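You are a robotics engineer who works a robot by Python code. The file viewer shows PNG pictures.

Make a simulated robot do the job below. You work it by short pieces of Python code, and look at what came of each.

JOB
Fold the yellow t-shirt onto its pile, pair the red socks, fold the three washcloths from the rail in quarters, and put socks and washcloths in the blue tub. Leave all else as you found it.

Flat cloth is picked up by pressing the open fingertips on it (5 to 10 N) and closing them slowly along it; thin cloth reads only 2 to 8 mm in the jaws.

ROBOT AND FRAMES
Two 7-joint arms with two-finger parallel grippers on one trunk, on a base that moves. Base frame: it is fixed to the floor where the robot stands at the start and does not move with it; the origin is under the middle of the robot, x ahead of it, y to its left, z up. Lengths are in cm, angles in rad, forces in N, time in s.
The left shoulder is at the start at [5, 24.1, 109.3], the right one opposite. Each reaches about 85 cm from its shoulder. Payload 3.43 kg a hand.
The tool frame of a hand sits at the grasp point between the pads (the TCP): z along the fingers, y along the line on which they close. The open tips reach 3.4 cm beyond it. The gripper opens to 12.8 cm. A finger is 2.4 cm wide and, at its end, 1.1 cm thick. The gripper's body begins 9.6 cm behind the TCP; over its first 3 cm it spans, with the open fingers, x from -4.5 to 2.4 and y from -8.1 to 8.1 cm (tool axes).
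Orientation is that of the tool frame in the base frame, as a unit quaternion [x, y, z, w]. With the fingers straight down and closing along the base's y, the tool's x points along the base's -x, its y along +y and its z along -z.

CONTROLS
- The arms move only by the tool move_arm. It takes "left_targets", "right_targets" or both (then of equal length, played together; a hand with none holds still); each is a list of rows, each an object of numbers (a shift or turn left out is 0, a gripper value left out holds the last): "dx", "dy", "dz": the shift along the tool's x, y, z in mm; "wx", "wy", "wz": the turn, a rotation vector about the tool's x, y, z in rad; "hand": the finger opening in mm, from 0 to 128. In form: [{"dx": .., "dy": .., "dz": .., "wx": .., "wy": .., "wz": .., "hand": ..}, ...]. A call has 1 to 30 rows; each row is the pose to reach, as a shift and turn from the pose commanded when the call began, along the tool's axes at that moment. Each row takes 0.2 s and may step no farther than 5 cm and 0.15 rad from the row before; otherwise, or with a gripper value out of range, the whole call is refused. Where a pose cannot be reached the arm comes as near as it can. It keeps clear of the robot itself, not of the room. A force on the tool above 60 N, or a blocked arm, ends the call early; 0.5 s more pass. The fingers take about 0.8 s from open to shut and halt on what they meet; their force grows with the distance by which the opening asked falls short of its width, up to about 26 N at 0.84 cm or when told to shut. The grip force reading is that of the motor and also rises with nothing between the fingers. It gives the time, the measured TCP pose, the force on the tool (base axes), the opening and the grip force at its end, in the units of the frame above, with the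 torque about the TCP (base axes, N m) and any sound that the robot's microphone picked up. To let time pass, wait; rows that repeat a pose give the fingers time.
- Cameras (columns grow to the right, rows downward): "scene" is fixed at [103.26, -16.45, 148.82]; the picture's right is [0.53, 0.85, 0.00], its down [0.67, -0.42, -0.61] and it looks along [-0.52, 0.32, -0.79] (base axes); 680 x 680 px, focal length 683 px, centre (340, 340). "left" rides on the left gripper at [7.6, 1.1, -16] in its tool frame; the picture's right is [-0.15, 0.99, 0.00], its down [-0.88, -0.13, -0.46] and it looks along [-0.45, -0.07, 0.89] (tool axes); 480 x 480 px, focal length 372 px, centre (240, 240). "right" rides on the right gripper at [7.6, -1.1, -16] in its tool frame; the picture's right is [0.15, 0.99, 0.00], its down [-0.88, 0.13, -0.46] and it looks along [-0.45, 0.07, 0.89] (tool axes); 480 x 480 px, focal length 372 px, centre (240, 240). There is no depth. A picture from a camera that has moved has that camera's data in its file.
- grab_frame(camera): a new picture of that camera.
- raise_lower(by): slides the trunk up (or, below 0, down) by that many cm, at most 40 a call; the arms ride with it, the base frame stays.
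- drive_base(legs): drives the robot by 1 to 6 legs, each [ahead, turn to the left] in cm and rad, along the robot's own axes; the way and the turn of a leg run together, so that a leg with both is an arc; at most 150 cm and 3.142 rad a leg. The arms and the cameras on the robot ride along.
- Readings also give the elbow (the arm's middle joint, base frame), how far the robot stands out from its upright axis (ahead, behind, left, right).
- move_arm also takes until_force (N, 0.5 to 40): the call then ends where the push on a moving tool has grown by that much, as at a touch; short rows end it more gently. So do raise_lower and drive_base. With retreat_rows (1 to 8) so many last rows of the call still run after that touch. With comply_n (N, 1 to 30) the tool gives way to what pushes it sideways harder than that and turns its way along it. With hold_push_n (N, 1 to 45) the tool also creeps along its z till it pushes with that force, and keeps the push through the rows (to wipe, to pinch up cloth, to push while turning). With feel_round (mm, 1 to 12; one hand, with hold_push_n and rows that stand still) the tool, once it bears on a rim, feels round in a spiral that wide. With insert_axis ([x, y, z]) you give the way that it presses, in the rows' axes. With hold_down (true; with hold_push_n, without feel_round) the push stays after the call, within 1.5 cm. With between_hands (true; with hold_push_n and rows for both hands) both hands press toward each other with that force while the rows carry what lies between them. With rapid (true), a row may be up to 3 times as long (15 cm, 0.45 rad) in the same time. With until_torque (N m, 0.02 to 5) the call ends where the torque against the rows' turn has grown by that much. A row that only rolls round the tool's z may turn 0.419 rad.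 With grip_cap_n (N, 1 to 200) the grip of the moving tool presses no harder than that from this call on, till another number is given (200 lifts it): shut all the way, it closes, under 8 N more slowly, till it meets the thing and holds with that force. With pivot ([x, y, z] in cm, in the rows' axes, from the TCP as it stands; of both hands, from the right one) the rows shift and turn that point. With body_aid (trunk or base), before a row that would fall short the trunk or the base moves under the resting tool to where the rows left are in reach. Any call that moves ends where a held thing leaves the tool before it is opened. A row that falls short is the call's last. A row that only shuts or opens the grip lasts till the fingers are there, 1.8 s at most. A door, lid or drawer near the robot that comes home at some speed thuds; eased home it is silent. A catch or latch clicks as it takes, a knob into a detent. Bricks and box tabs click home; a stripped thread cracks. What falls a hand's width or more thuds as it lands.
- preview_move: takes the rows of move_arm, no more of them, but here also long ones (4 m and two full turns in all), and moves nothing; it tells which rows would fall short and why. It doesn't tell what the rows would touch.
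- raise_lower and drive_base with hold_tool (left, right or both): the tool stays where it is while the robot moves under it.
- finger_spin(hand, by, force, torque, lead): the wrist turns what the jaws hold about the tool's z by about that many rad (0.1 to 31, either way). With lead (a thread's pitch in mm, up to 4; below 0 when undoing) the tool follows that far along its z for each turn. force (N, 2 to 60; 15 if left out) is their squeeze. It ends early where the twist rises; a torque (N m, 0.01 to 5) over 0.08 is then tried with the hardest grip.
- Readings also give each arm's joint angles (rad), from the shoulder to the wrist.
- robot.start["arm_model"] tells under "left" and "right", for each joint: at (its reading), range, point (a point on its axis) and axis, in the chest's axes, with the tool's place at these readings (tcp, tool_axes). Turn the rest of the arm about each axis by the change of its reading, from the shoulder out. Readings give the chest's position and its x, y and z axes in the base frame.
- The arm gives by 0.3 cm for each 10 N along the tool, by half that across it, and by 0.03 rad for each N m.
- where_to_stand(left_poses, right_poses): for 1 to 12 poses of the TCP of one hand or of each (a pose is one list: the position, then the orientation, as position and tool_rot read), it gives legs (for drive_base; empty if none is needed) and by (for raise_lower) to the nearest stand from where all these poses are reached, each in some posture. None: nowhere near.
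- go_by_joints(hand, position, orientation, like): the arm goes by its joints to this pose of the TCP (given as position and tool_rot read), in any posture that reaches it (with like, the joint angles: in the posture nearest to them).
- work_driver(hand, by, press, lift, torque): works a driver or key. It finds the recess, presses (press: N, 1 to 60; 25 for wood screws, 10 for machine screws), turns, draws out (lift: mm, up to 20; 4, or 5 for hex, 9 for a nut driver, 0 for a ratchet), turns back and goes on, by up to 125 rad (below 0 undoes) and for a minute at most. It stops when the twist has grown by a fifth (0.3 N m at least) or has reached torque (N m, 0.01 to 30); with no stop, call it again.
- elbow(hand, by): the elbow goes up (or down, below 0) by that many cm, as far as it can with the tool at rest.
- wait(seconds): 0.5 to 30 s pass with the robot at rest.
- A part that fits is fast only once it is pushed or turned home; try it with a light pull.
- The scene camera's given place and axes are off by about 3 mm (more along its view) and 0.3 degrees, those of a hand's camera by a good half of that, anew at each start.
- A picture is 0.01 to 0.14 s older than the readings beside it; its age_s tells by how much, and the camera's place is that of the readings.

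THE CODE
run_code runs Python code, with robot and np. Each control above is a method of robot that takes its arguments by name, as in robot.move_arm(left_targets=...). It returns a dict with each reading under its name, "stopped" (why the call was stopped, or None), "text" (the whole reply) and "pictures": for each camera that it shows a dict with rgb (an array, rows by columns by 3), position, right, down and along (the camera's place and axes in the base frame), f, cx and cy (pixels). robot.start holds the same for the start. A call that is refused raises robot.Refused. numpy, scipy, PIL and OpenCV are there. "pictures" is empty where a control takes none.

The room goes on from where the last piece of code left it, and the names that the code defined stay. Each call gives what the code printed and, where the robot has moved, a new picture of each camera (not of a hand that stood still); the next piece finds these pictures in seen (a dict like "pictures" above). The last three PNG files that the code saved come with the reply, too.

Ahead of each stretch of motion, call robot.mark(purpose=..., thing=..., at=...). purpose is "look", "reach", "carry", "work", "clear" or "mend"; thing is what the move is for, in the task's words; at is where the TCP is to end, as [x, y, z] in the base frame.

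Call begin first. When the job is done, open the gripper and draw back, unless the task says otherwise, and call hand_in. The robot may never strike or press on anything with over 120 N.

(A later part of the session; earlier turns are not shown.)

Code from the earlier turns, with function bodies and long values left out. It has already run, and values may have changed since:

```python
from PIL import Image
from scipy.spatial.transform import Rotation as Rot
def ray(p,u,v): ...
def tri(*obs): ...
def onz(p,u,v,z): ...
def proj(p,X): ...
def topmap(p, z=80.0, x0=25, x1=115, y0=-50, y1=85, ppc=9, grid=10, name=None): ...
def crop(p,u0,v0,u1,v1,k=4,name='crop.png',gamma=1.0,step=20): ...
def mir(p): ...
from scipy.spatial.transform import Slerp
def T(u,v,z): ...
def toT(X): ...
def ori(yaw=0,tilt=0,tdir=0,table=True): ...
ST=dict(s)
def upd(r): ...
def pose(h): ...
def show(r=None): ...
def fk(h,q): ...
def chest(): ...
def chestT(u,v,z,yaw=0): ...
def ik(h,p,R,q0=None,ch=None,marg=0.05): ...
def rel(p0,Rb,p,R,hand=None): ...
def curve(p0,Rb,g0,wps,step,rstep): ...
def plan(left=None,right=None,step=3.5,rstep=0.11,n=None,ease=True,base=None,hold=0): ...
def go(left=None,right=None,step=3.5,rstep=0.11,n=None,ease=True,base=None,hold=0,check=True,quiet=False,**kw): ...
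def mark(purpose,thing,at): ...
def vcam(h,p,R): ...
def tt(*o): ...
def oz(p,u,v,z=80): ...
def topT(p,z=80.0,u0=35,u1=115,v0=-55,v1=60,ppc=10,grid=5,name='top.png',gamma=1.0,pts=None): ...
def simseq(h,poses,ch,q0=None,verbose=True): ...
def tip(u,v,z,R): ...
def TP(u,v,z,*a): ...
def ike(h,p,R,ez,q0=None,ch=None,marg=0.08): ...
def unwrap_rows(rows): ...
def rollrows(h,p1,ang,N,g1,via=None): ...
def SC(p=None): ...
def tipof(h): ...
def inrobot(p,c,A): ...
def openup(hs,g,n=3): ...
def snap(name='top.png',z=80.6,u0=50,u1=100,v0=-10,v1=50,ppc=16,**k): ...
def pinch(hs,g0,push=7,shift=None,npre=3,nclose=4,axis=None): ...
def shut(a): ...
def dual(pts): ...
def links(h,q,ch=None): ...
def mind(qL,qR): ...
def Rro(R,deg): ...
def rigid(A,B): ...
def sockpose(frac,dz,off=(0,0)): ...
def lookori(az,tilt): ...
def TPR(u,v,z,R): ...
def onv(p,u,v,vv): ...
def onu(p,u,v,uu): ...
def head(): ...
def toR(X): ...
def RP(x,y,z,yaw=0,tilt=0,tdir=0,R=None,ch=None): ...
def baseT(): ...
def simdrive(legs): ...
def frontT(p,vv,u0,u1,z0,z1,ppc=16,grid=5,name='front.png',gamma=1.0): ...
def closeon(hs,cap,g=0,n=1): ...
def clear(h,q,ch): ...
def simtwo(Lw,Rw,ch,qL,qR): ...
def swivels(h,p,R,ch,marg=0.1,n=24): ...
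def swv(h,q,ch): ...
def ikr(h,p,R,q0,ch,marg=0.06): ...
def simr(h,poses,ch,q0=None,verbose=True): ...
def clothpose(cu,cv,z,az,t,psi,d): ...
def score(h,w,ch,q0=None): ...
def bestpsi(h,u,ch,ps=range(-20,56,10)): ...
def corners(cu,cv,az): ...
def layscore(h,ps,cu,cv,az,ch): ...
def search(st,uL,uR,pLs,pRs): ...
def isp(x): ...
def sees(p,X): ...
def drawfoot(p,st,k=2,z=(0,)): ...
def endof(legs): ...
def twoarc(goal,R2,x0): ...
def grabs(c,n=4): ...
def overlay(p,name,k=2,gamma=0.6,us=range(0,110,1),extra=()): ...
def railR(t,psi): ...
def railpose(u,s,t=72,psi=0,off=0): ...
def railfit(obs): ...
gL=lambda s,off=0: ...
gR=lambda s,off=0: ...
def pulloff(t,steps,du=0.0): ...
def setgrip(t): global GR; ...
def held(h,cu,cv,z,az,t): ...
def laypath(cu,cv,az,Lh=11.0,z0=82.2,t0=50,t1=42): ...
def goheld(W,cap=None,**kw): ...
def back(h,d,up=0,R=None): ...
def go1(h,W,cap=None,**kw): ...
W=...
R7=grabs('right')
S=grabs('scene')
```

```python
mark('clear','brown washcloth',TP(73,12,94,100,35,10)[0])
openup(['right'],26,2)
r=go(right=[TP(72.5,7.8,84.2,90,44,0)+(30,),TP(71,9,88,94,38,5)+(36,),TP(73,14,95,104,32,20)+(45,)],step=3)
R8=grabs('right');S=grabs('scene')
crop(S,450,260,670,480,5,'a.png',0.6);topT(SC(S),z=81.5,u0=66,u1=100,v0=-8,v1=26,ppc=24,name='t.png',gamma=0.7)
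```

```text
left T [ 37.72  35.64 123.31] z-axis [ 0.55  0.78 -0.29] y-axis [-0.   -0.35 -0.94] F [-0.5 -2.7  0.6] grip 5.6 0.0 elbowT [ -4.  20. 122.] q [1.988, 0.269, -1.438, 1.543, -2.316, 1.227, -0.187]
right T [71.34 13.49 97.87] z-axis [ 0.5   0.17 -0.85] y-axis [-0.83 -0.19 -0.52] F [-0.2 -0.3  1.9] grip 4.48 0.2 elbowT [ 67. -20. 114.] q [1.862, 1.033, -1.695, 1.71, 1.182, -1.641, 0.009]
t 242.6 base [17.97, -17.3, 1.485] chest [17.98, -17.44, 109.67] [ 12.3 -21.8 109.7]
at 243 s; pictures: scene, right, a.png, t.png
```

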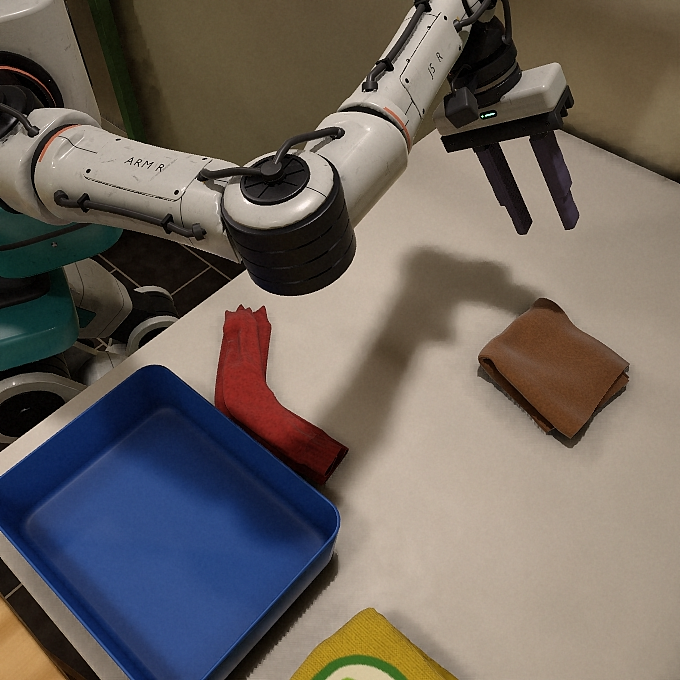

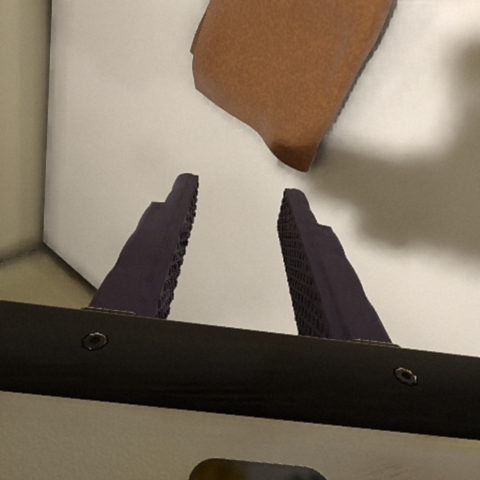

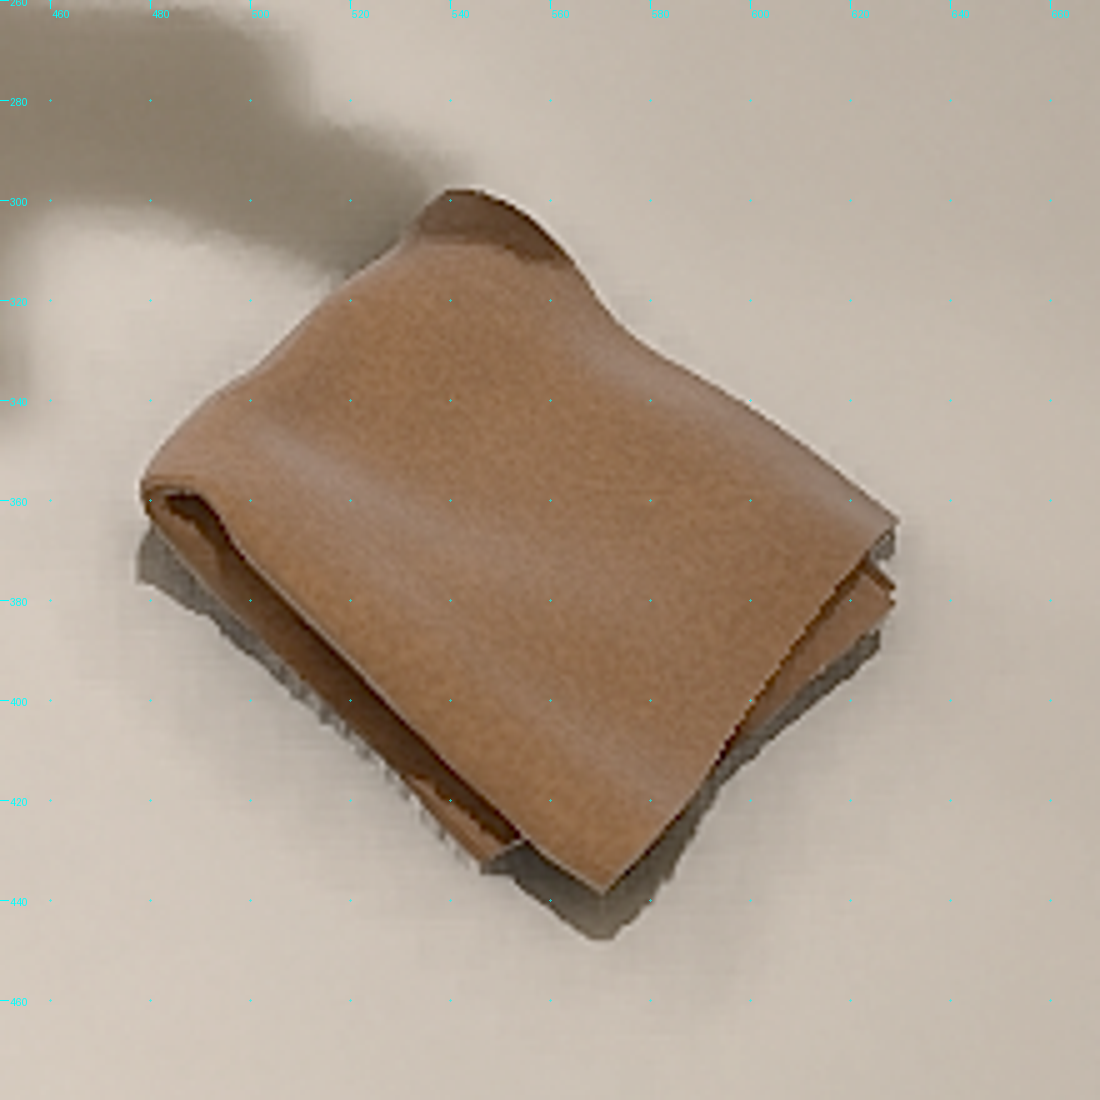

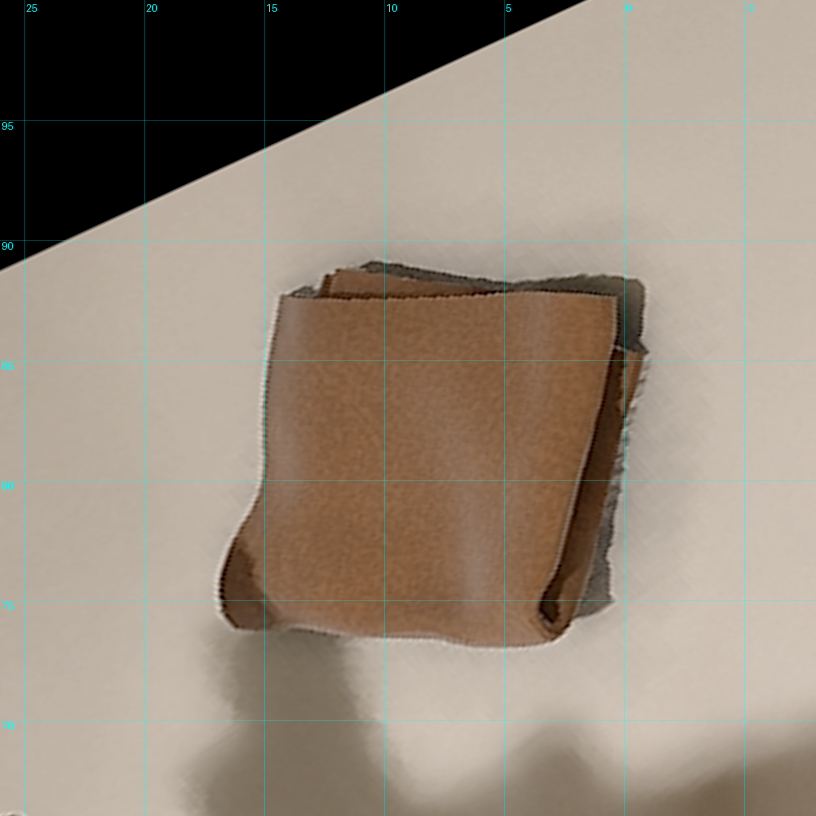

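```python
print('brown corner',tt((SC(S),629,364),(R8,195,88)),tt((SC(S),629,380),(R8,190,52)))
hr=railpose(64.6,-5,70,8)
W=[TPR(69,28,112,Slerp([0,1],Rot.concatenate([pose('right')[1],hr[1]]))(0.6))+(52,),hr+(55,)]
simr('right',W+[railpose(64.6,1.8,70,8)],chest())
mark('reach','pink washcloth',railpose(64.6,1.8,70,8)[0])
r=go(right=W,step=3.8,rstep=0.125)
L2=grabs('left');R2=grabs('right');overlay(L2,'l.png');overlay(R2,'r.png')
```

```text
brown corner (array([87.6, 14.6, 81. ]), array([0.03, 0.03])) (array([88.7, 11.8, 81.6]), array([0.1, 0.1]))
r [ 69.  28. 112.] err 0.00 elb [ 66. -18. 117.] wristR [ 45. -31. 127.] d44 wall 45 rail 36 q [ 1.9  1.  -1.5  1.7  1.1 -1.3 -0.6] lim j6 0.75
r [ 64.  40. 122.] err 0.00 elb [ 63. -12. 119.] wristR [ 52. -31. 131.] d52 wall 39 rail 32 q [ 2.   0.7 -1.5  1.2  1.3 -0.8 -1.2] lim j1 1.00
r [ 65.  47. 119.] err 0.00 elb [ 59.  -7. 118.] wristR [ 58. -30. 129.] d57 wall 33 rail 25 q [ 1.9  0.5 -1.5  0.9  1.4 -0.7 -1.4] lim j4 0.87
left T [ 37.74  35.62 123.32] z-axis [ 0.55  0.78 -0.29] y-axis [-0.   -0.35 -0.94] F [-0.2 -2.8  0.3] grip 5.6 0.1 elbowT [ -4.  20. 122.] q [1.99, 0.269, -1.438, 1.541, -2.316, 1.227, -0.187]
right T [ 63.42  36.98 122.94] z-axis [ 0.14  0.93 -0.34] y-axis [-0.   -0.34 -0.94] F [ 1.7  0.8 -0.1] grip 5.56 0.2 elbowT [ 63. -12. 119.] q [1.941, 0.744, -1.475, 1.25, 1.3, -0.824, -1.201]
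t 246.0 base [17.97, -17.3, 1.485] chest [17.99, -17.44, 109.65] [ 12.3 -21.8 109.6]
at 246 s; pictures: scene, right, l.png, r.png
```

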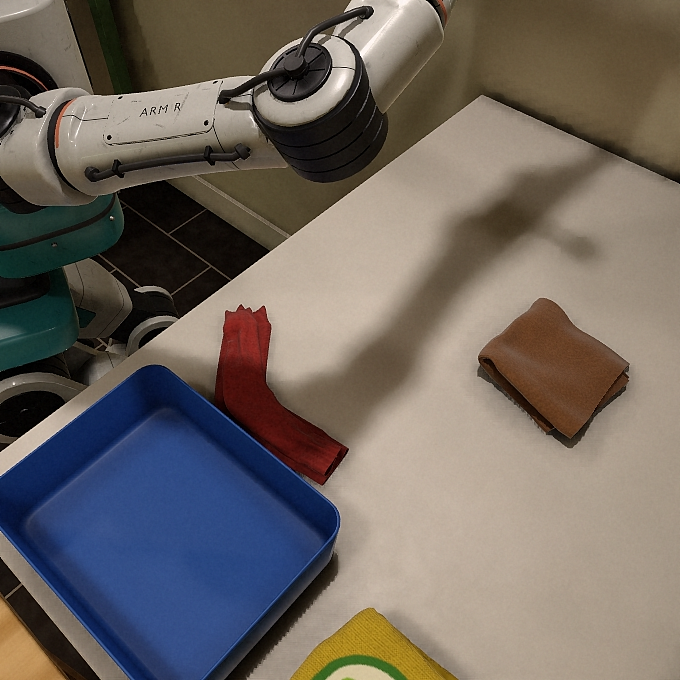

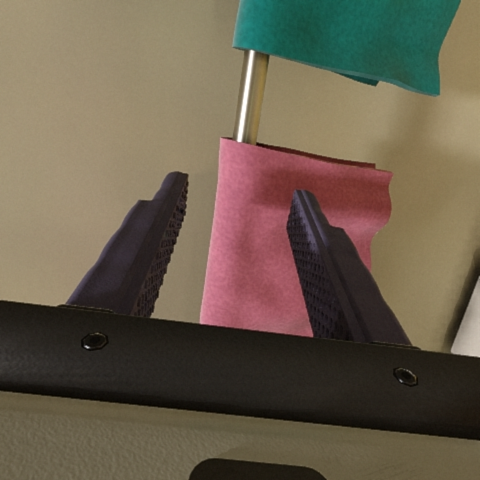

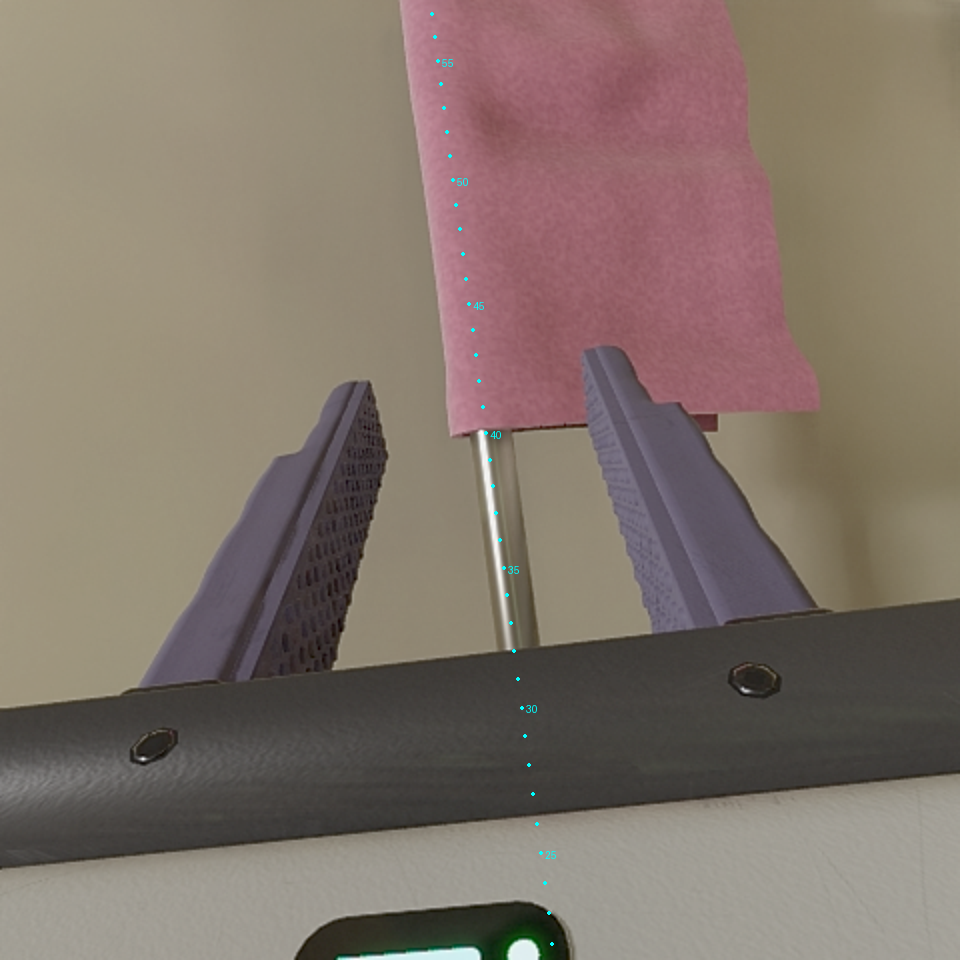

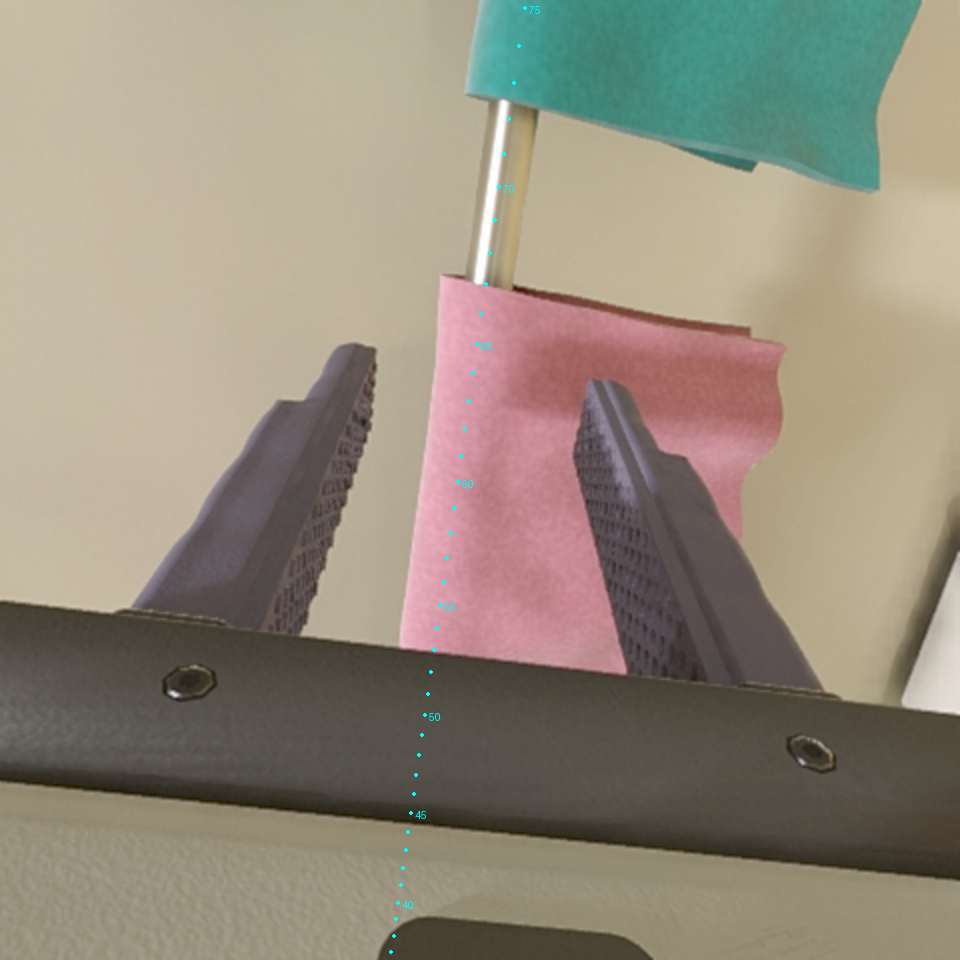

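```python
RAILZ=120.0
gL=lambda s:railpose(43.2,s,70,33);gR=lambda s:railpose(63.7,s,70,8)
mark('reach','pink washcloth',gR(1.9)[0])
r=go(left=[gL(-2.5),gL(1.9)],right=[gR(-2.5),gR(1.9)],step=1.9,quiet=True)
r=closeon(['left','right'],9)
Ft={h:pose(h)[1].inv().apply(ST[h+'_force']).round(1) for h in('left','right')};print(Ft)
ok=all(1.8<ST[h+'_grip_width']<2.45 and abs(Ft[h][1])<5 for h in Ft)
if ok:
    mark('carry','pink washcloth',gR(-2.4)[0])
    r=pulloff(70,[0.4,0.5,0.5,0.5,0.3,0.3,0.3,0.3,0.3,0.4,0.5])
```

```text
left T [ 42.53  44.01 120.4 ] z-axis [ 0.54  0.79 -0.28] y-axis [-0.   -0.34 -0.94] F [ 1.2 -2.3  2.3] grip 2.17 7.4 elbowT [  1.  20. 120.] q [1.89, 0.105, -1.484, 1.122, -2.356, 0.981, -0.332]
right T [ 63.49  43.51 120.53] z-axis [ 0.14  0.93 -0.34] y-axis [ 0.01 -0.34 -0.94] F [1.9 2.3 4.2] grip 2.13 7.4 elbowT [ 59.  -7. 118.] q [1.873, 0.536, -1.478, 0.925, 1.37, -0.719, -1.361]
t 251.1 base [17.97, -17.3, 1.485] chest [17.97, -17.46, 109.58] [ 12.3 -21.8 109.6]
{'left': array([ 2.6, -1.4, -1.9]), 'right': array([ 1.8, -4.7,  1. ])}
left T [ 42.57  40.01 121.81] z-axis [ 0.54  0.79 -0.29] y-axis [-0.01 -0.34 -0.94] F [ 0.7 -2.7 -0.6] grip 0.91 5.5 elbowT [  1.  19. 121.] q [1.934, 0.113, -1.47, 1.244, -2.356, 1.091, -0.267]
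right T [ 63.51  39.47 121.96] z-axis [ 0.14  0.93 -0.34] y-axis [ 0.   -0.34 -0.94] F [1.1 0.8 1.4] grip 0.59 13.0 elbowT [ 62. -10. 118.] q [1.911, 0.672, -1.473, 1.14, 1.318, -0.784, -1.258]
t 253.9 base [17.97, -17.3, 1.485] chest [17.98, -17.43, 109.58] [ 12.3 -21.8 109.6]
at 254 s; pictures: scene, right, left
```

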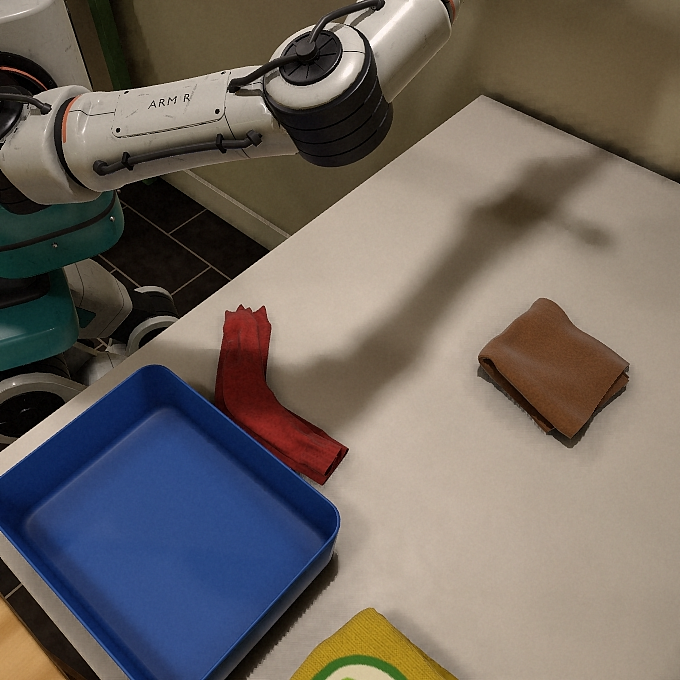

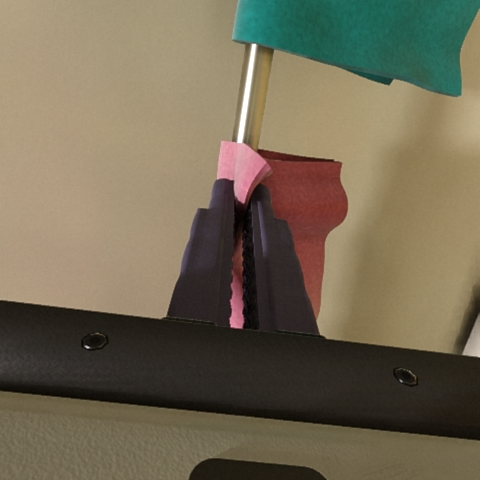

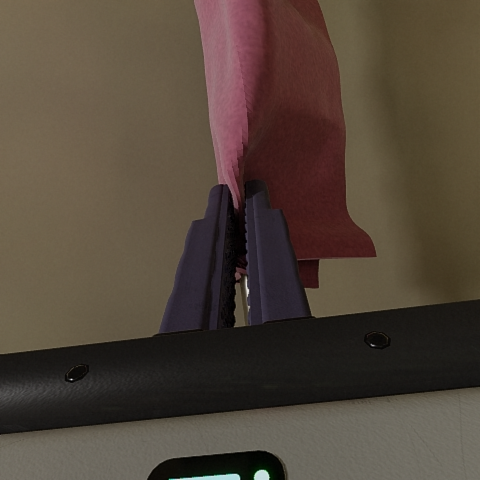

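```python
c=setgrip(70)
az=65;f=np.array([np.cos(np.radians(az)),np.sin(np.radians(az))]);c0=np.array([56.8,22.0])+f*14.5
W1=[(c[0]+0.3,c[1]-5,c[2]+2,90,68),(c[0]+1.5,c[1]-10.5,c[2]+1.5,88,66),(60,32.5,107,76,57),(*c0,94,az,50)]
W2=[(*(c0-f*x),z,az,50) for x,z in [(0.9,90.7),(3.5,88.6),(7.5,86.8),(11.5,84.5),(14.5,82.5)]]
ch=chest()
for h in('left','right'): simr(h,[held(h,*w) for w in W1+W2[-1:]],ch)
a=plan([held('left',*w) for w in W1+W2],[held('right',*w) for w in W1+W2],step=2.8);print(len(a['left_targets']),robot.preview_move(**a)['text'][:200])
```

```text
l [ 45.  38. 123.] err 0.00 elb [  1.  17. 124.] wristR [ 42.  -3. 131.] d51 wall 35 rail 27 q [ 2.1  0.1 -1.5  1.3 -2.2  1.2 -0.2] lim j2 0.49
l [ 46.  33. 122.] err 0.00 elb [  1.  16. 126.] wristR [ 38.  -5. 132.] d49 wall 37 rail 28 q [ 2.1  0.1 -1.5  1.4 -2.2  1.2 -0.1] lim j2 0.47
l [ 51.  35. 107.] err 0.00 elb [  2.  20. 116.] wristR [ 46.  -3. 119.] d50 wall 34 rail 25 q [ 1.8  0.1 -1.5  1.4 -2.2  0.9 -0.2] lim j2 0.50
l [54. 39. 94.] err 0.00 elb [  5.  20. 108.] wristR [ 56.  -1. 109.] d57 wall 24 rail 19 q [ 1.5 -0.  -1.5  0.9 -1.9  0.6 -0.9] lim j2 0.39
l [48. 26. 82.] err 0.00 elb [-2. 20. 98.] wristR [41.  0. 97.] d45 wall 28 rail 23 q [ 1.2  0.2 -1.5  1.6 -2.7  0.8 -0.2] lim j5 0.18
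r [ 64.  38. 123.] err 0.00 elb [ 63. -14. 120.] wristR [ 50. -32. 133.] d51 wall 39 rail 32 q [ 2.   0.8 -1.5  1.3  1.4 -0.9 -1.2] lim j1 0.95
r [ 65.  32. 122.] err 0.00 elb [ 65. -19. 119.] wristR [ 45. -34. 133.] d48 wall 44 rail 37 q [ 2.1  0.9 -1.5  1.5  1.4 -1.  -1.2] lim j1 0.90
r [ 69.  30. 107.] err 0.00 elb [ 67. -19. 114.] wristR [ 46. -33. 122.] d44 wall 45 rail 36 q [ 1.8  1.  -1.5  1.7  1.1 -1.  -0.9] lim j4 0.86
r [72. 31. 94.] err 0.00 elb [ 66. -15. 110.] wristR [ 51. -31. 111.] d46 wall 40 rail 32 q [ 1.6  0.9 -1.5  1.6  0.8 -1.1 -0.6] lim j6 0.91
r [66. 18. 83.] err 0.00 elb [ 67. -25. 105.] wristR [ 36. -30. 100.] d33 wall 43 rail 36 q [ 1.2  1.2 -1.5  2.1  0.4 -1.1 -0.2] lim j4 0.39
24 every row is in reach
at 255 s; pictures: scene
```

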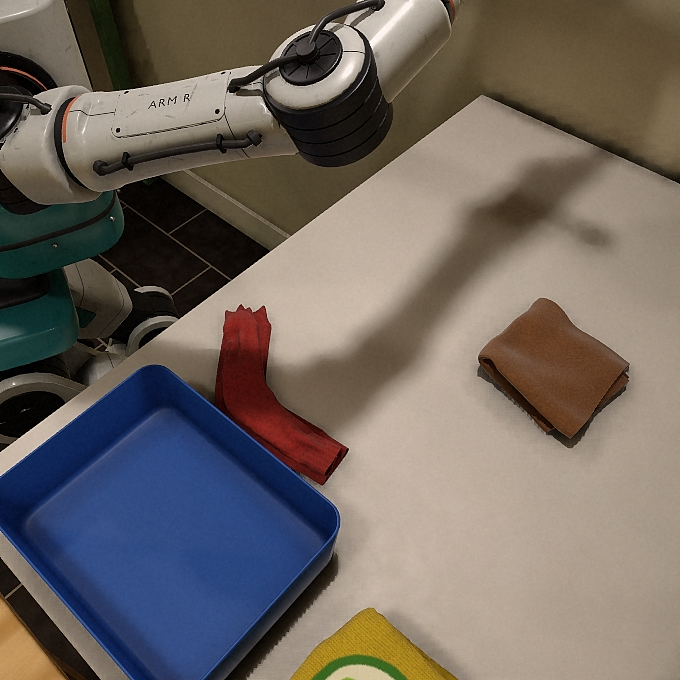

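```python
mark('carry','pink washcloth',held('right',*W2[-1])[0])
r=goheld(W1+W2,cap=200,step=2.6)
R5=grabs('right');S=grabs('scene')
crop(R5,140,50,300,220,5,'b.png',0.6)
topT(SC(S),z=80.6,u0=38,u1=82,v0=2,v1=46,ppc=20,name='t.png',gamma=0.7)
```

```text
left T [45.51 24.96 84.39] z-axis [ 0.77  0.36 -0.54] y-axis [-0.27 -0.58 -0.77] F [-0.  -1.6  2.1] grip 0.66 11.7 elbowT [-2. 20. 99.] q [1.216, 0.222, -1.55, 1.602, -2.693, 0.784, -0.171]
right T [64.06 15.62 84.63] z-axis [ 0.44  0.63 -0.64] y-axis [-0.27 -0.58 -0.76] F [ 2.  -1.4  0.3] grip 0.53 25.6 elbowT [ 68. -25. 108.] q [1.471, 1.21, -1.812, 2.124, 0.436, -1.107, -0.15]
t 260.3 base [17.97, -17.3, 1.485] chest [17.99, -17.44, 109.67] [ 12.3 -21.8 109.7]
at 260 s; pictures: scene, right, left, b.png, t.png
```

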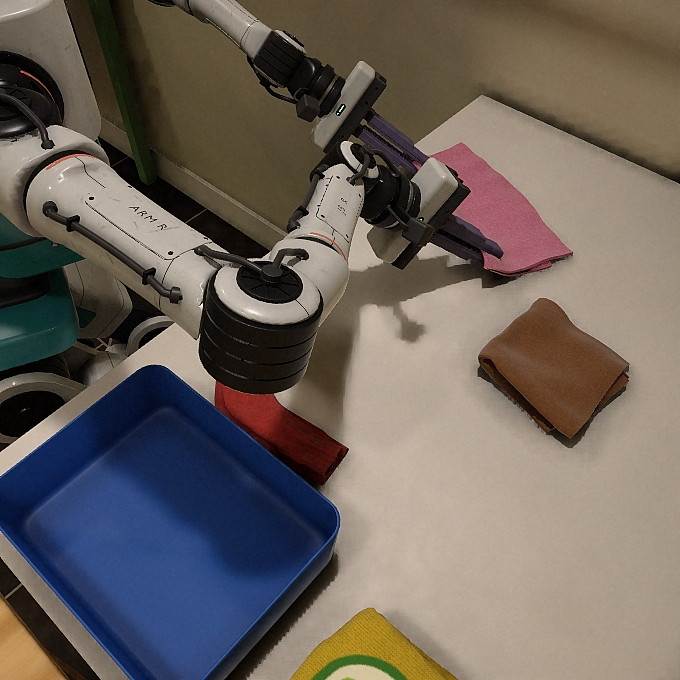

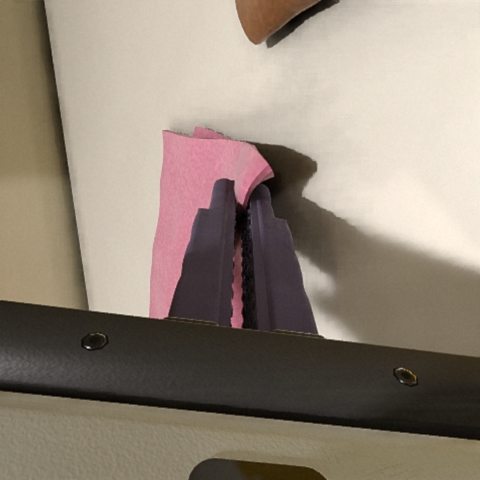

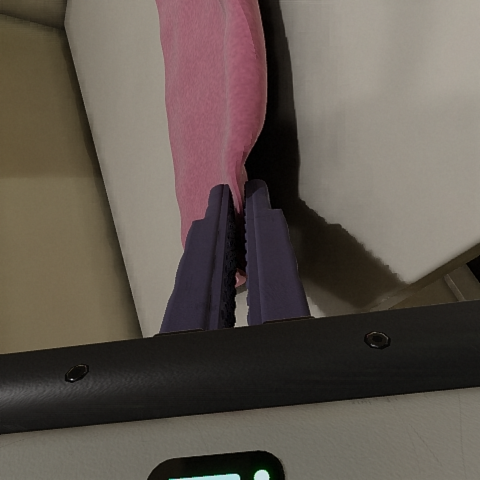

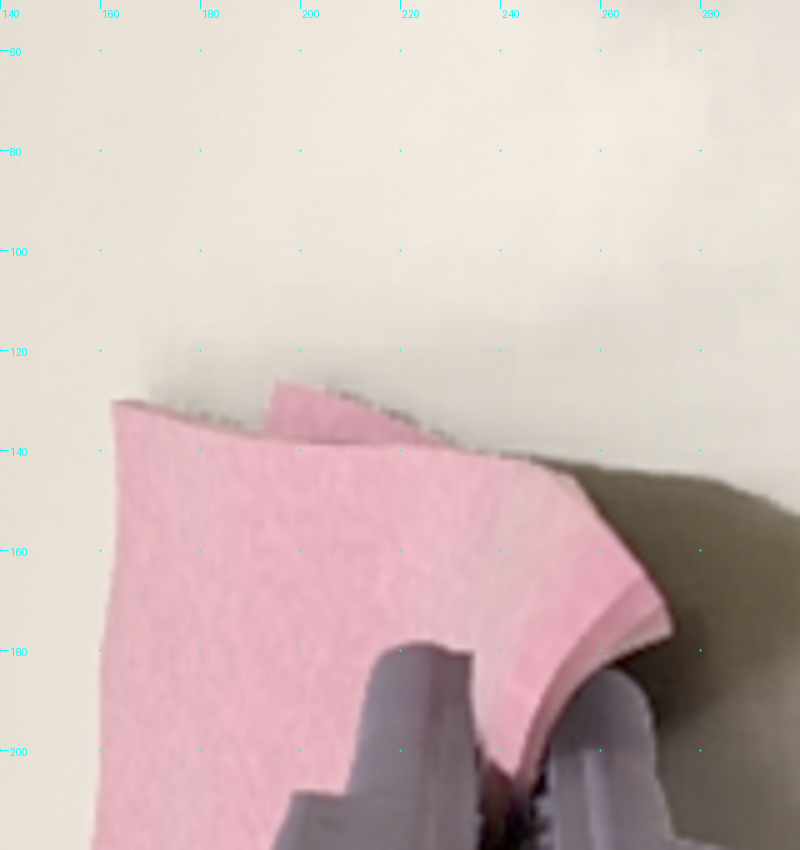

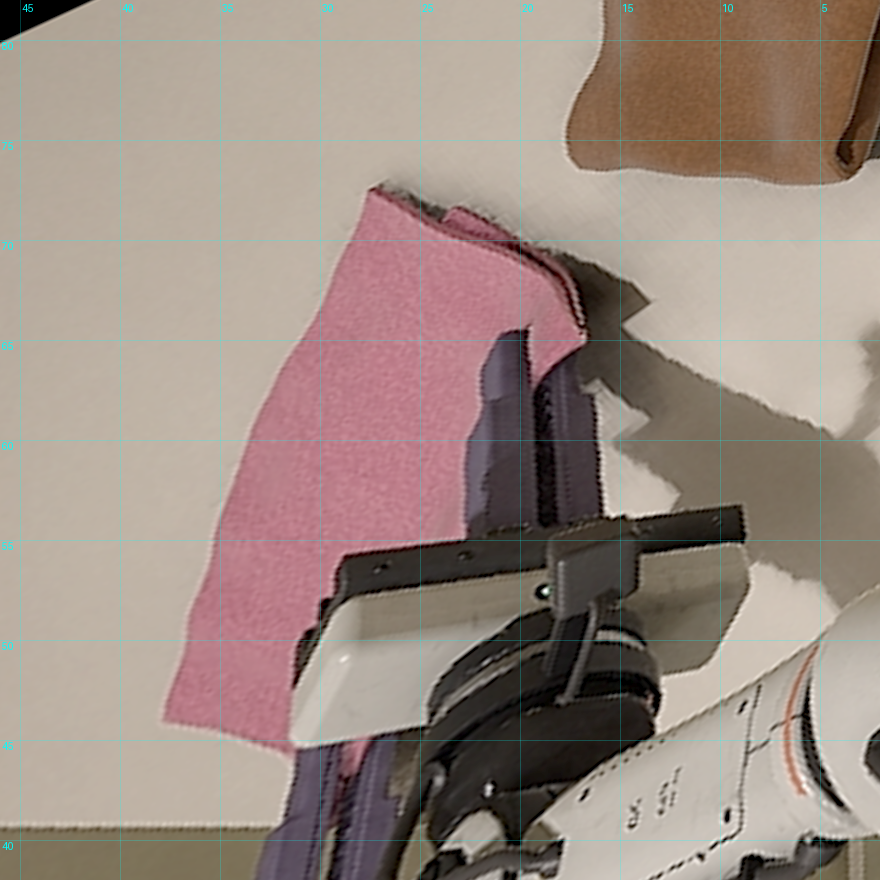

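```python
RL=pose('left')[1];RR=pose('right')[1]
cen=(57.6,25.6);hr=TP(cen[0],cen[1]-1.5,89,66);sr=Slerp([0,1],Rot.concatenate([RR,hr[1]]))
wl=TPR(39,31,108,Rot.from_rotvec([0,0,np.radians(-18)])*railR(60,36));sl=Slerp([0,1],Rot.concatenate([RL,wl[1]]))
Lw=[back('left',3.2,-0.6)+(26,),TPR(42,26,91,sl(0.3))+(35,),wl+(55,)]
Rw=[back('right',3.2,-0.6)+(26,),TPR(62,16.5,89,sr(0.3))+(35,),hr+(46,)]
ch=chest();simr('left',Lw,ch);simr('right',Rw,ch)
a=plan(Lw,Rw);t=robot.preview_move(**a)['text'];print(t[:300])
if 'every row is in reach' in t:
    mark('clear','pink washcloth',hr[0])
    openup(['left','right'],24,2)
    r=go(Lw,Rw,step=3.5,rstep=0.12)
    R6=grabs('right');S=grabs('scene')
    A_=topT(SC(S),z=80.8,u0=38,u1=78,v0=6,v1=44,ppc=18,name=None,gamma=0.7);B_=topT(R6,z=80.8,u0=38,u1=78,v0=6,v1=44,ppc=18,name=None,gamma=0.7)
    Image.fromarray(np.hstack([np.array(A_),np.array(B_)])).save('t.png')
```

```text
l [46. 25. 84.] err 0.00 elb [-5. 21. 99.] wristR [39.  2. 98.] d42 wall 33 rail 33 q [ 1.2  0.3 -1.5  1.7 -2.7  0.8 -0.2] lim j5 0.16
l [42. 26. 91.] err 0.00 elb [ -8.  22. 104.] wristR [ 38.   5. 104.] d38 wall 32 rail 30 q [ 1.4  0.4 -1.5  1.9 -2.6  0.9 -0.1] lim j5 0.24
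l [ 39.  31. 108.] err 0.00 elb [-12.  22. 116.] wristR [ 39.   9. 119.] d38 wall 31 rail 25 q [ 1.8  0.5 -1.5  1.9 -2.3  0.9 -0.2] lim j5 0.59
r [64. 16. 84.] err 0.00 elb [ 67. -27. 106.] wristR [ 34. -30. 101.] d30 wall 54 rail 49 q [ 1.2  1.3 -1.5  2.2  0.4 -1.2 -0.2] lim j4 0.28
r [62. 17. 89.] err 0.00 elb [ 67. -19. 109.] wristR [ 39. -25. 111.] d34 wall 48 rail 40 q [ 1.6  1.  -1.5  2.1  0.9 -1.6  0.1] lim j6 0.43
r [58. 24. 89.] err 0.00 elb [ 60.  -6. 112.] wristR [ 59. -25. 116.] d55 wall 30 rail 21 q [ 1.7  0.5 -1.5  1.1  1.6 -1.7  0.6] lim j6 0.31
every row is in reach
left T [ 36.38  29.33 109.41] z-axis [ 0.78  0.48 -0.4 ] y-axis [-0.16 -0.47 -0.87] F [-0.2 -3.3 -0.1] grip 5.56 0.1 elbowT [-11.  23. 111.] q [1.614, 0.515, -1.314, 1.915, -2.3, 1.009, -0.309]
right T [57.52 24.07 92.34] z-axis [ 0.  0. -1.] y-axis [-0.91  0.41  0.  ] F [-0.9 -0.9  1.6] grip 4.44 0.1 elbowT [ 60.  -6. 111.] q [1.616, 0.539, -1.428, 1.063, 1.524, -1.735, 0.572]
t 270.2 base [17.97, -17.3, 1.485] chest [17.98, -17.44, 109.56] [ 12.3 -21.8 109.6]
at 270 s; pictures: scene, right, left, t.png
```

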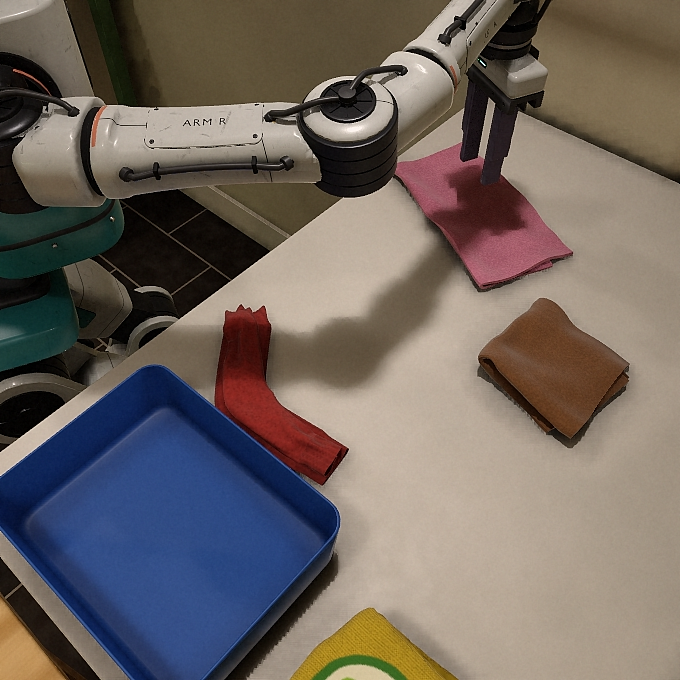

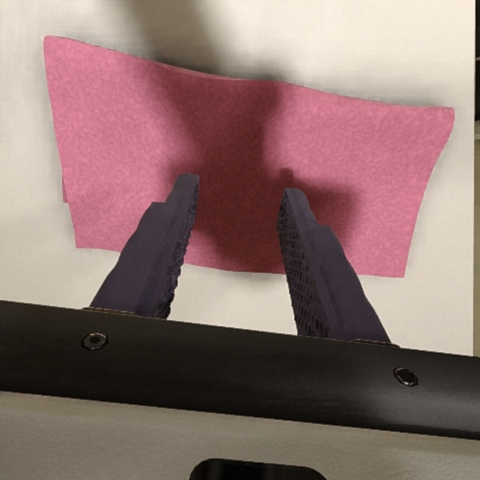

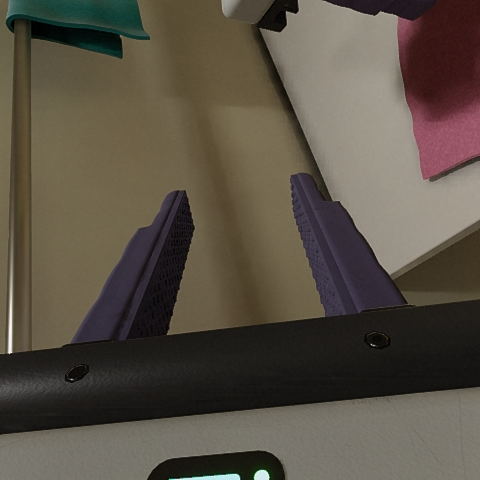

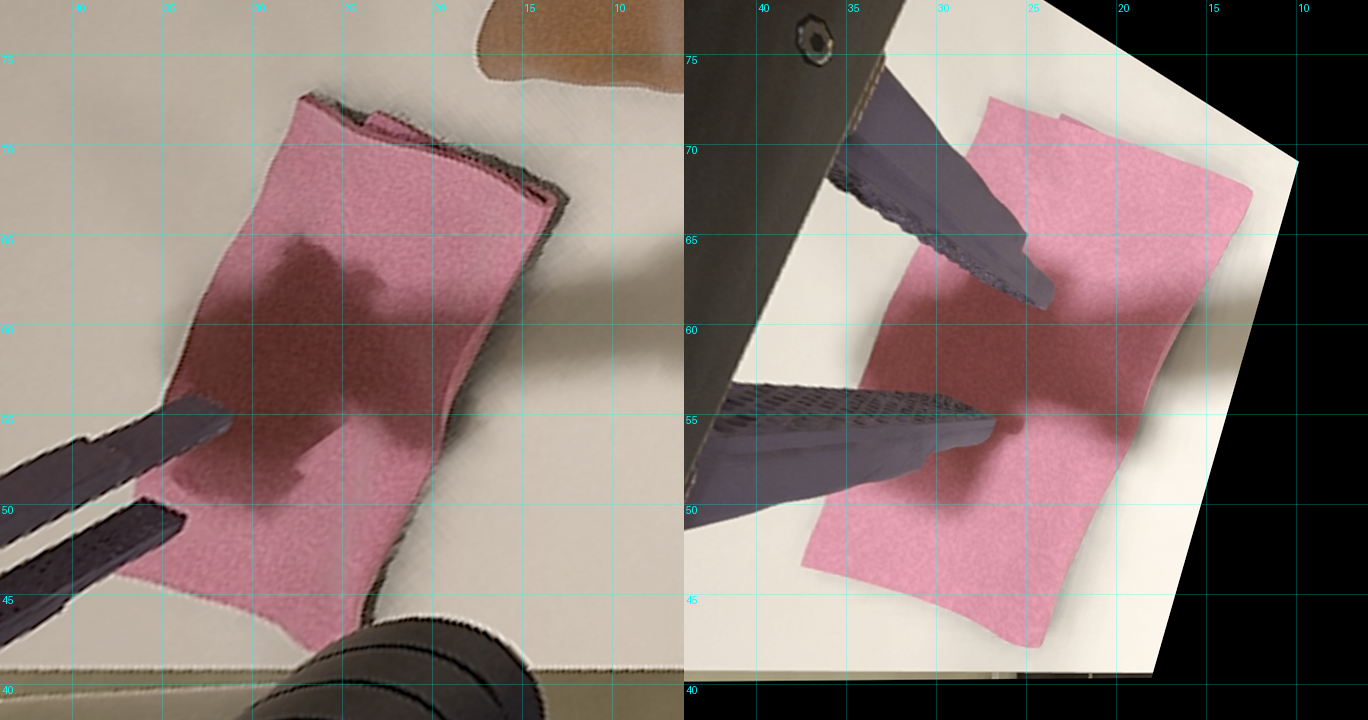

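```python
L6=grabs('left',8)
crop(L6,380,100,480,200,9,'a.png',0.5,step=10);crop(S,470,220,590,300,8,'b.png',0.7,step=10)
print('corners',[oz(R6,x,y,80.8) for x,y in[(45,36),(77,247),(404,277),(454,108)]],oz(R6,63,203,80.4))
```

```text
corners [array([67.3, 12.4, 80.8]), array([72.6, 27. , 80.8]), array([46.6, 37.5, 80.8]), array([42.1, 24.2, 80.8])] [72.  23.2 80.4]
at 270 s; pictures: a.png, b.png
```

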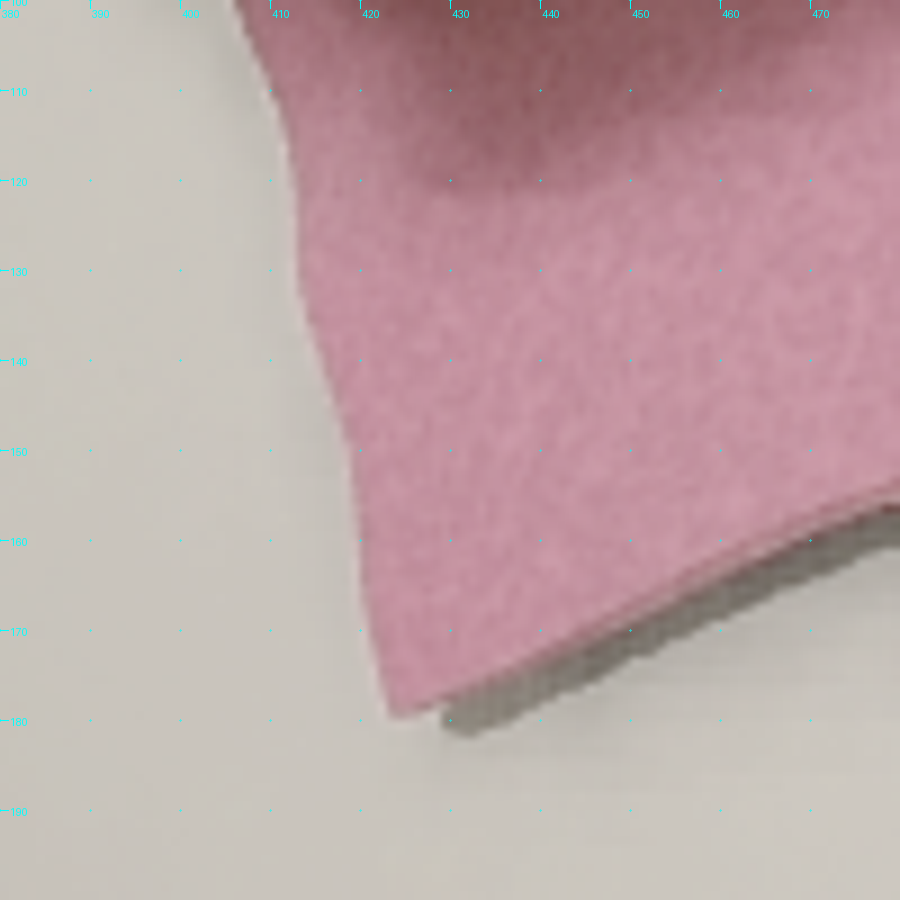

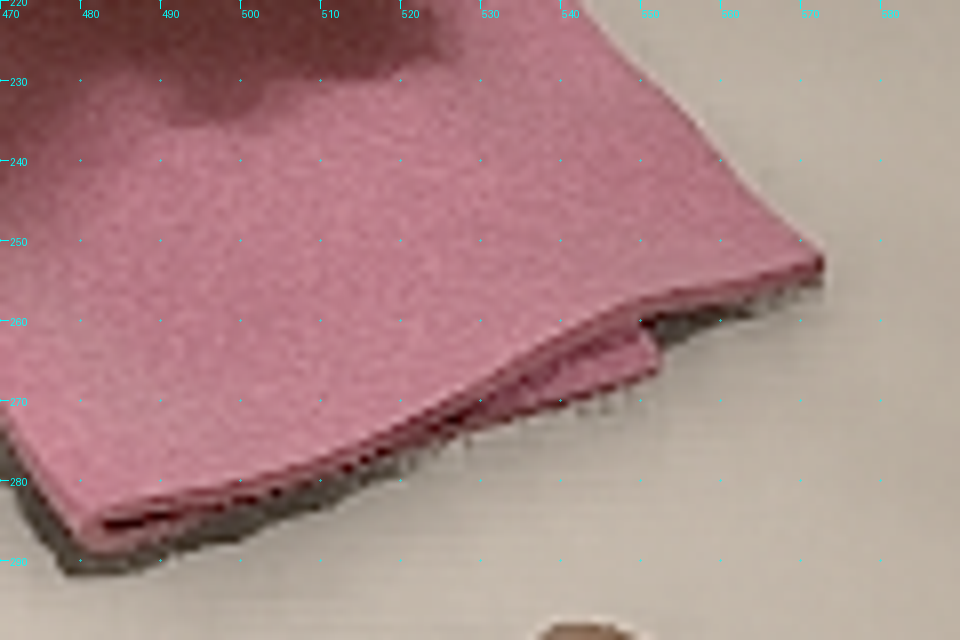

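```python
w=TP(57.1,24.9,81.3,66.6)
mark('reach','pink washcloth',w[0])
r=go(right=[TP(57.1,24.8,83.5,66.6)+(52,),w+(52,)],step=2.5,quiet=True)
mark('work','pink washcloth',w[0])
r=pinch(['right'],52,push=8,nclose=5)
W=[TP(57.1,24.9,88,66.6),TP(59,23.5,95.5,68,3,-20),TP(80,3,99,80,24,-10),TP(99,-11,95.5,90,42,0)]
W2=[TP(u,-11,z,90,t,0) for u,z,t in [(100.5,92.4,45),(98.5,91.1,47),(94.5,89.8,49),(90.5,87.6,50),(86.8,84.9,50),(83.5,82.8,50)]]
q=simr('right',W+W2[-1:]+[TP(80,-11,84.5,90,44,0)],chest())
```

```text
left T [ 36.34  29.28 109.41] z-axis [ 0.78  0.48 -0.4 ] y-axis [-0.16 -0.47 -0.87] F [ 0.4 -1.8 -0.1] grip 5.56 0.1 elbowT [-11.  23. 111.] q [1.613, 0.515, -1.316, 1.916, -2.304, 1.009, -0.307]
right T [57.09 24.98 84.07] z-axis [ 0.    0.01 -1.  ] y-axis [-0.92  0.39  0.  ] F [-1.7  1.1  8.8] grip 1.01 23.5 elbowT [ 60.  -5. 108.] q [1.489, 0.518, -1.48, 1.042, 1.482, -1.574, 0.55]
t 274.9 base [17.97, -17.3, 1.485] chest [17.95, -17.49, 109.64] [ 12.3 -21.9 109.6]
{'right': array([57.09, 25.  , 80.67])}
r [57. 25. 88.] err 0.00 elb [ 59.  -5. 112.] wristR [ 60. -25. 115.] d55 wall 29 rail 21 q [ 1.6  0.5 -1.5  1.   1.6 -1.7  0.5] lim j6 0.33
r [59. 23. 96.] err 0.00 elb [ 59.  -5. 116.] wristR [ 59. -26. 122.] d56 wall 30 rail 20 q [ 1.8  0.5 -1.5  1.   1.6 -1.8  0.5] lim j6 0.19
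r [80.  3. 99.] err 0.00 elb [ 67. -23. 114.] wristR [ 46. -43. 124.] d47 wall 34 rail 25 q [ 1.9  1.2 -1.5  1.5  1.2 -1.9  0. ] lim j6 0.07
r [ 99. -11.  96.] err 0.00 elb [ 66. -36. 110.] wristR [ 35. -60. 116.] d47 wall 53 rail 44 q [ 1.7  1.6 -1.5  1.5  0.9 -1.4 -0.5] lim j6 0.59
r [ 84. -11.  83.] err 0.00 elb [ 65. -39. 111.] wristR [ 29. -43. 100.] d32 wall 65 rail 56 q [ 1.1  1.7 -1.5  2.2  0.5 -1.5  0.4] lim j4 0.33
r [ 80. -11.  84.] err 0.00 elb [ 64. -40. 111.] wristR [ 28. -42. 104.] d29 wall 65 rail 58 q [ 1.3  1.7 -1.5  2.3  0.7 -1.5  0.3] lim j4 0.25
at 275 s; pictures: scene, right
```

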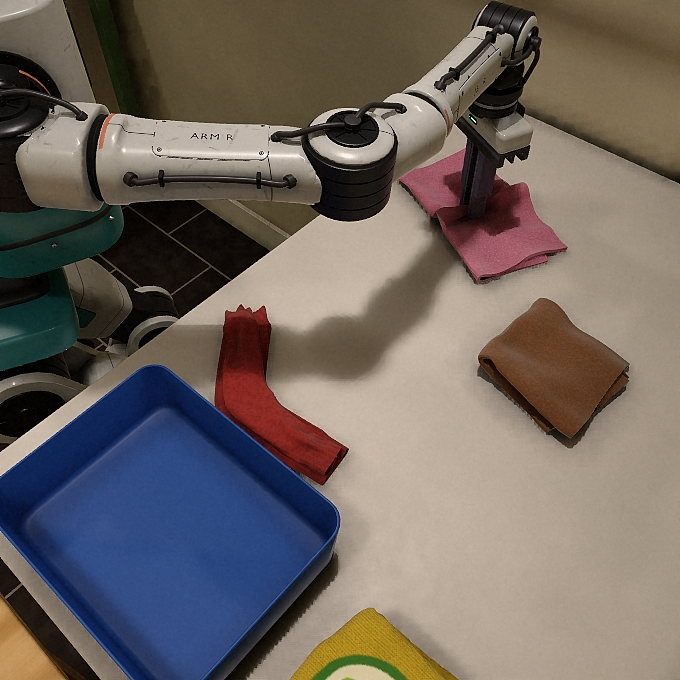

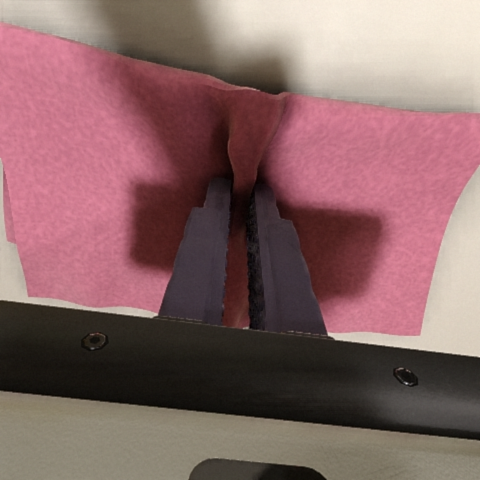

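```python
W=[TP(57.1,24.9,88,66.6),TP(59,23.5,96,68,3,-20),TP(80,3,99.5,80,26,-10),TP(99,-11,95.3,90,42,0)]
mark('work','pink washcloth',W2[-1][0])
r=go1('right',W,step=3.4)
Rh=robot.grab_frame(camera='right')['pictures']['right'];Image.fromarray(Rh['rgb']).resize((720,720)).save('h.png')
if ST['right_grip_width']>0.7:
    r=go1('right',W2,step=2.0)
    R7=grabs('right');S=grabs('scene')
    crop(S,400,420,640,640,4,'a.png',0.7)
```

```text
left T [ 36.4   29.34 109.4 ] z-axis [ 0.78  0.48 -0.4 ] y-axis [-0.16 -0.48 -0.87] F [-0.2 -2.2  1.4] grip 5.56 0.0 elbowT [-11.  23. 111.] q [1.611, 0.515, -1.316, 1.916, -2.304, 1.007, -0.305]
right T [ 96.84 -10.99  97.71] z-axis [ 0.67 -0.01 -0.74] y-axis [-0.74 -0.   -0.67] F [-1.3 -0.8  1.4] grip 0.84 18.4 elbowT [ 66. -36. 110.] q [1.922, 1.595, -1.738, 1.503, 0.894, -1.415, -0.478]
t 279.7 base [17.97, -17.3, 1.485] chest [18.0, -17.45, 109.73] [ 12.3 -21.8 109.7]
[ 99.12 -11.03  95.19]
left T [ 36.4   29.34 109.4 ] z-axis [ 0.78  0.48 -0.4 ] y-axis [-0.16 -0.48 -0.87] F [-0.6 -1.9  1.8] grip 5.56 0.1 elbowT [-11.  23. 111.] q [1.614, 0.515, -1.314, 1.915, -2.302, 1.009, -0.307]
right T [ 80.9  -11.    85.01] z-axis [ 0.77  0.01 -0.64] y-axis [-0.64 -0.   -0.77] F [-0.4 -0.8  2.8] grip 0.84 18.0 elbowT [ 64. -40. 108.] q [1.695, 1.728, -2.028, 2.187, 0.489, -1.484, 0.267]
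t 283.8 base [17.97, -17.3, 1.485] chest [17.99, -17.44, 109.61] [ 12.3 -21.8 109.6]
[ 83.51 -10.98  82.82]
at 284 s; pictures: scene, right, h.png, a.png
```

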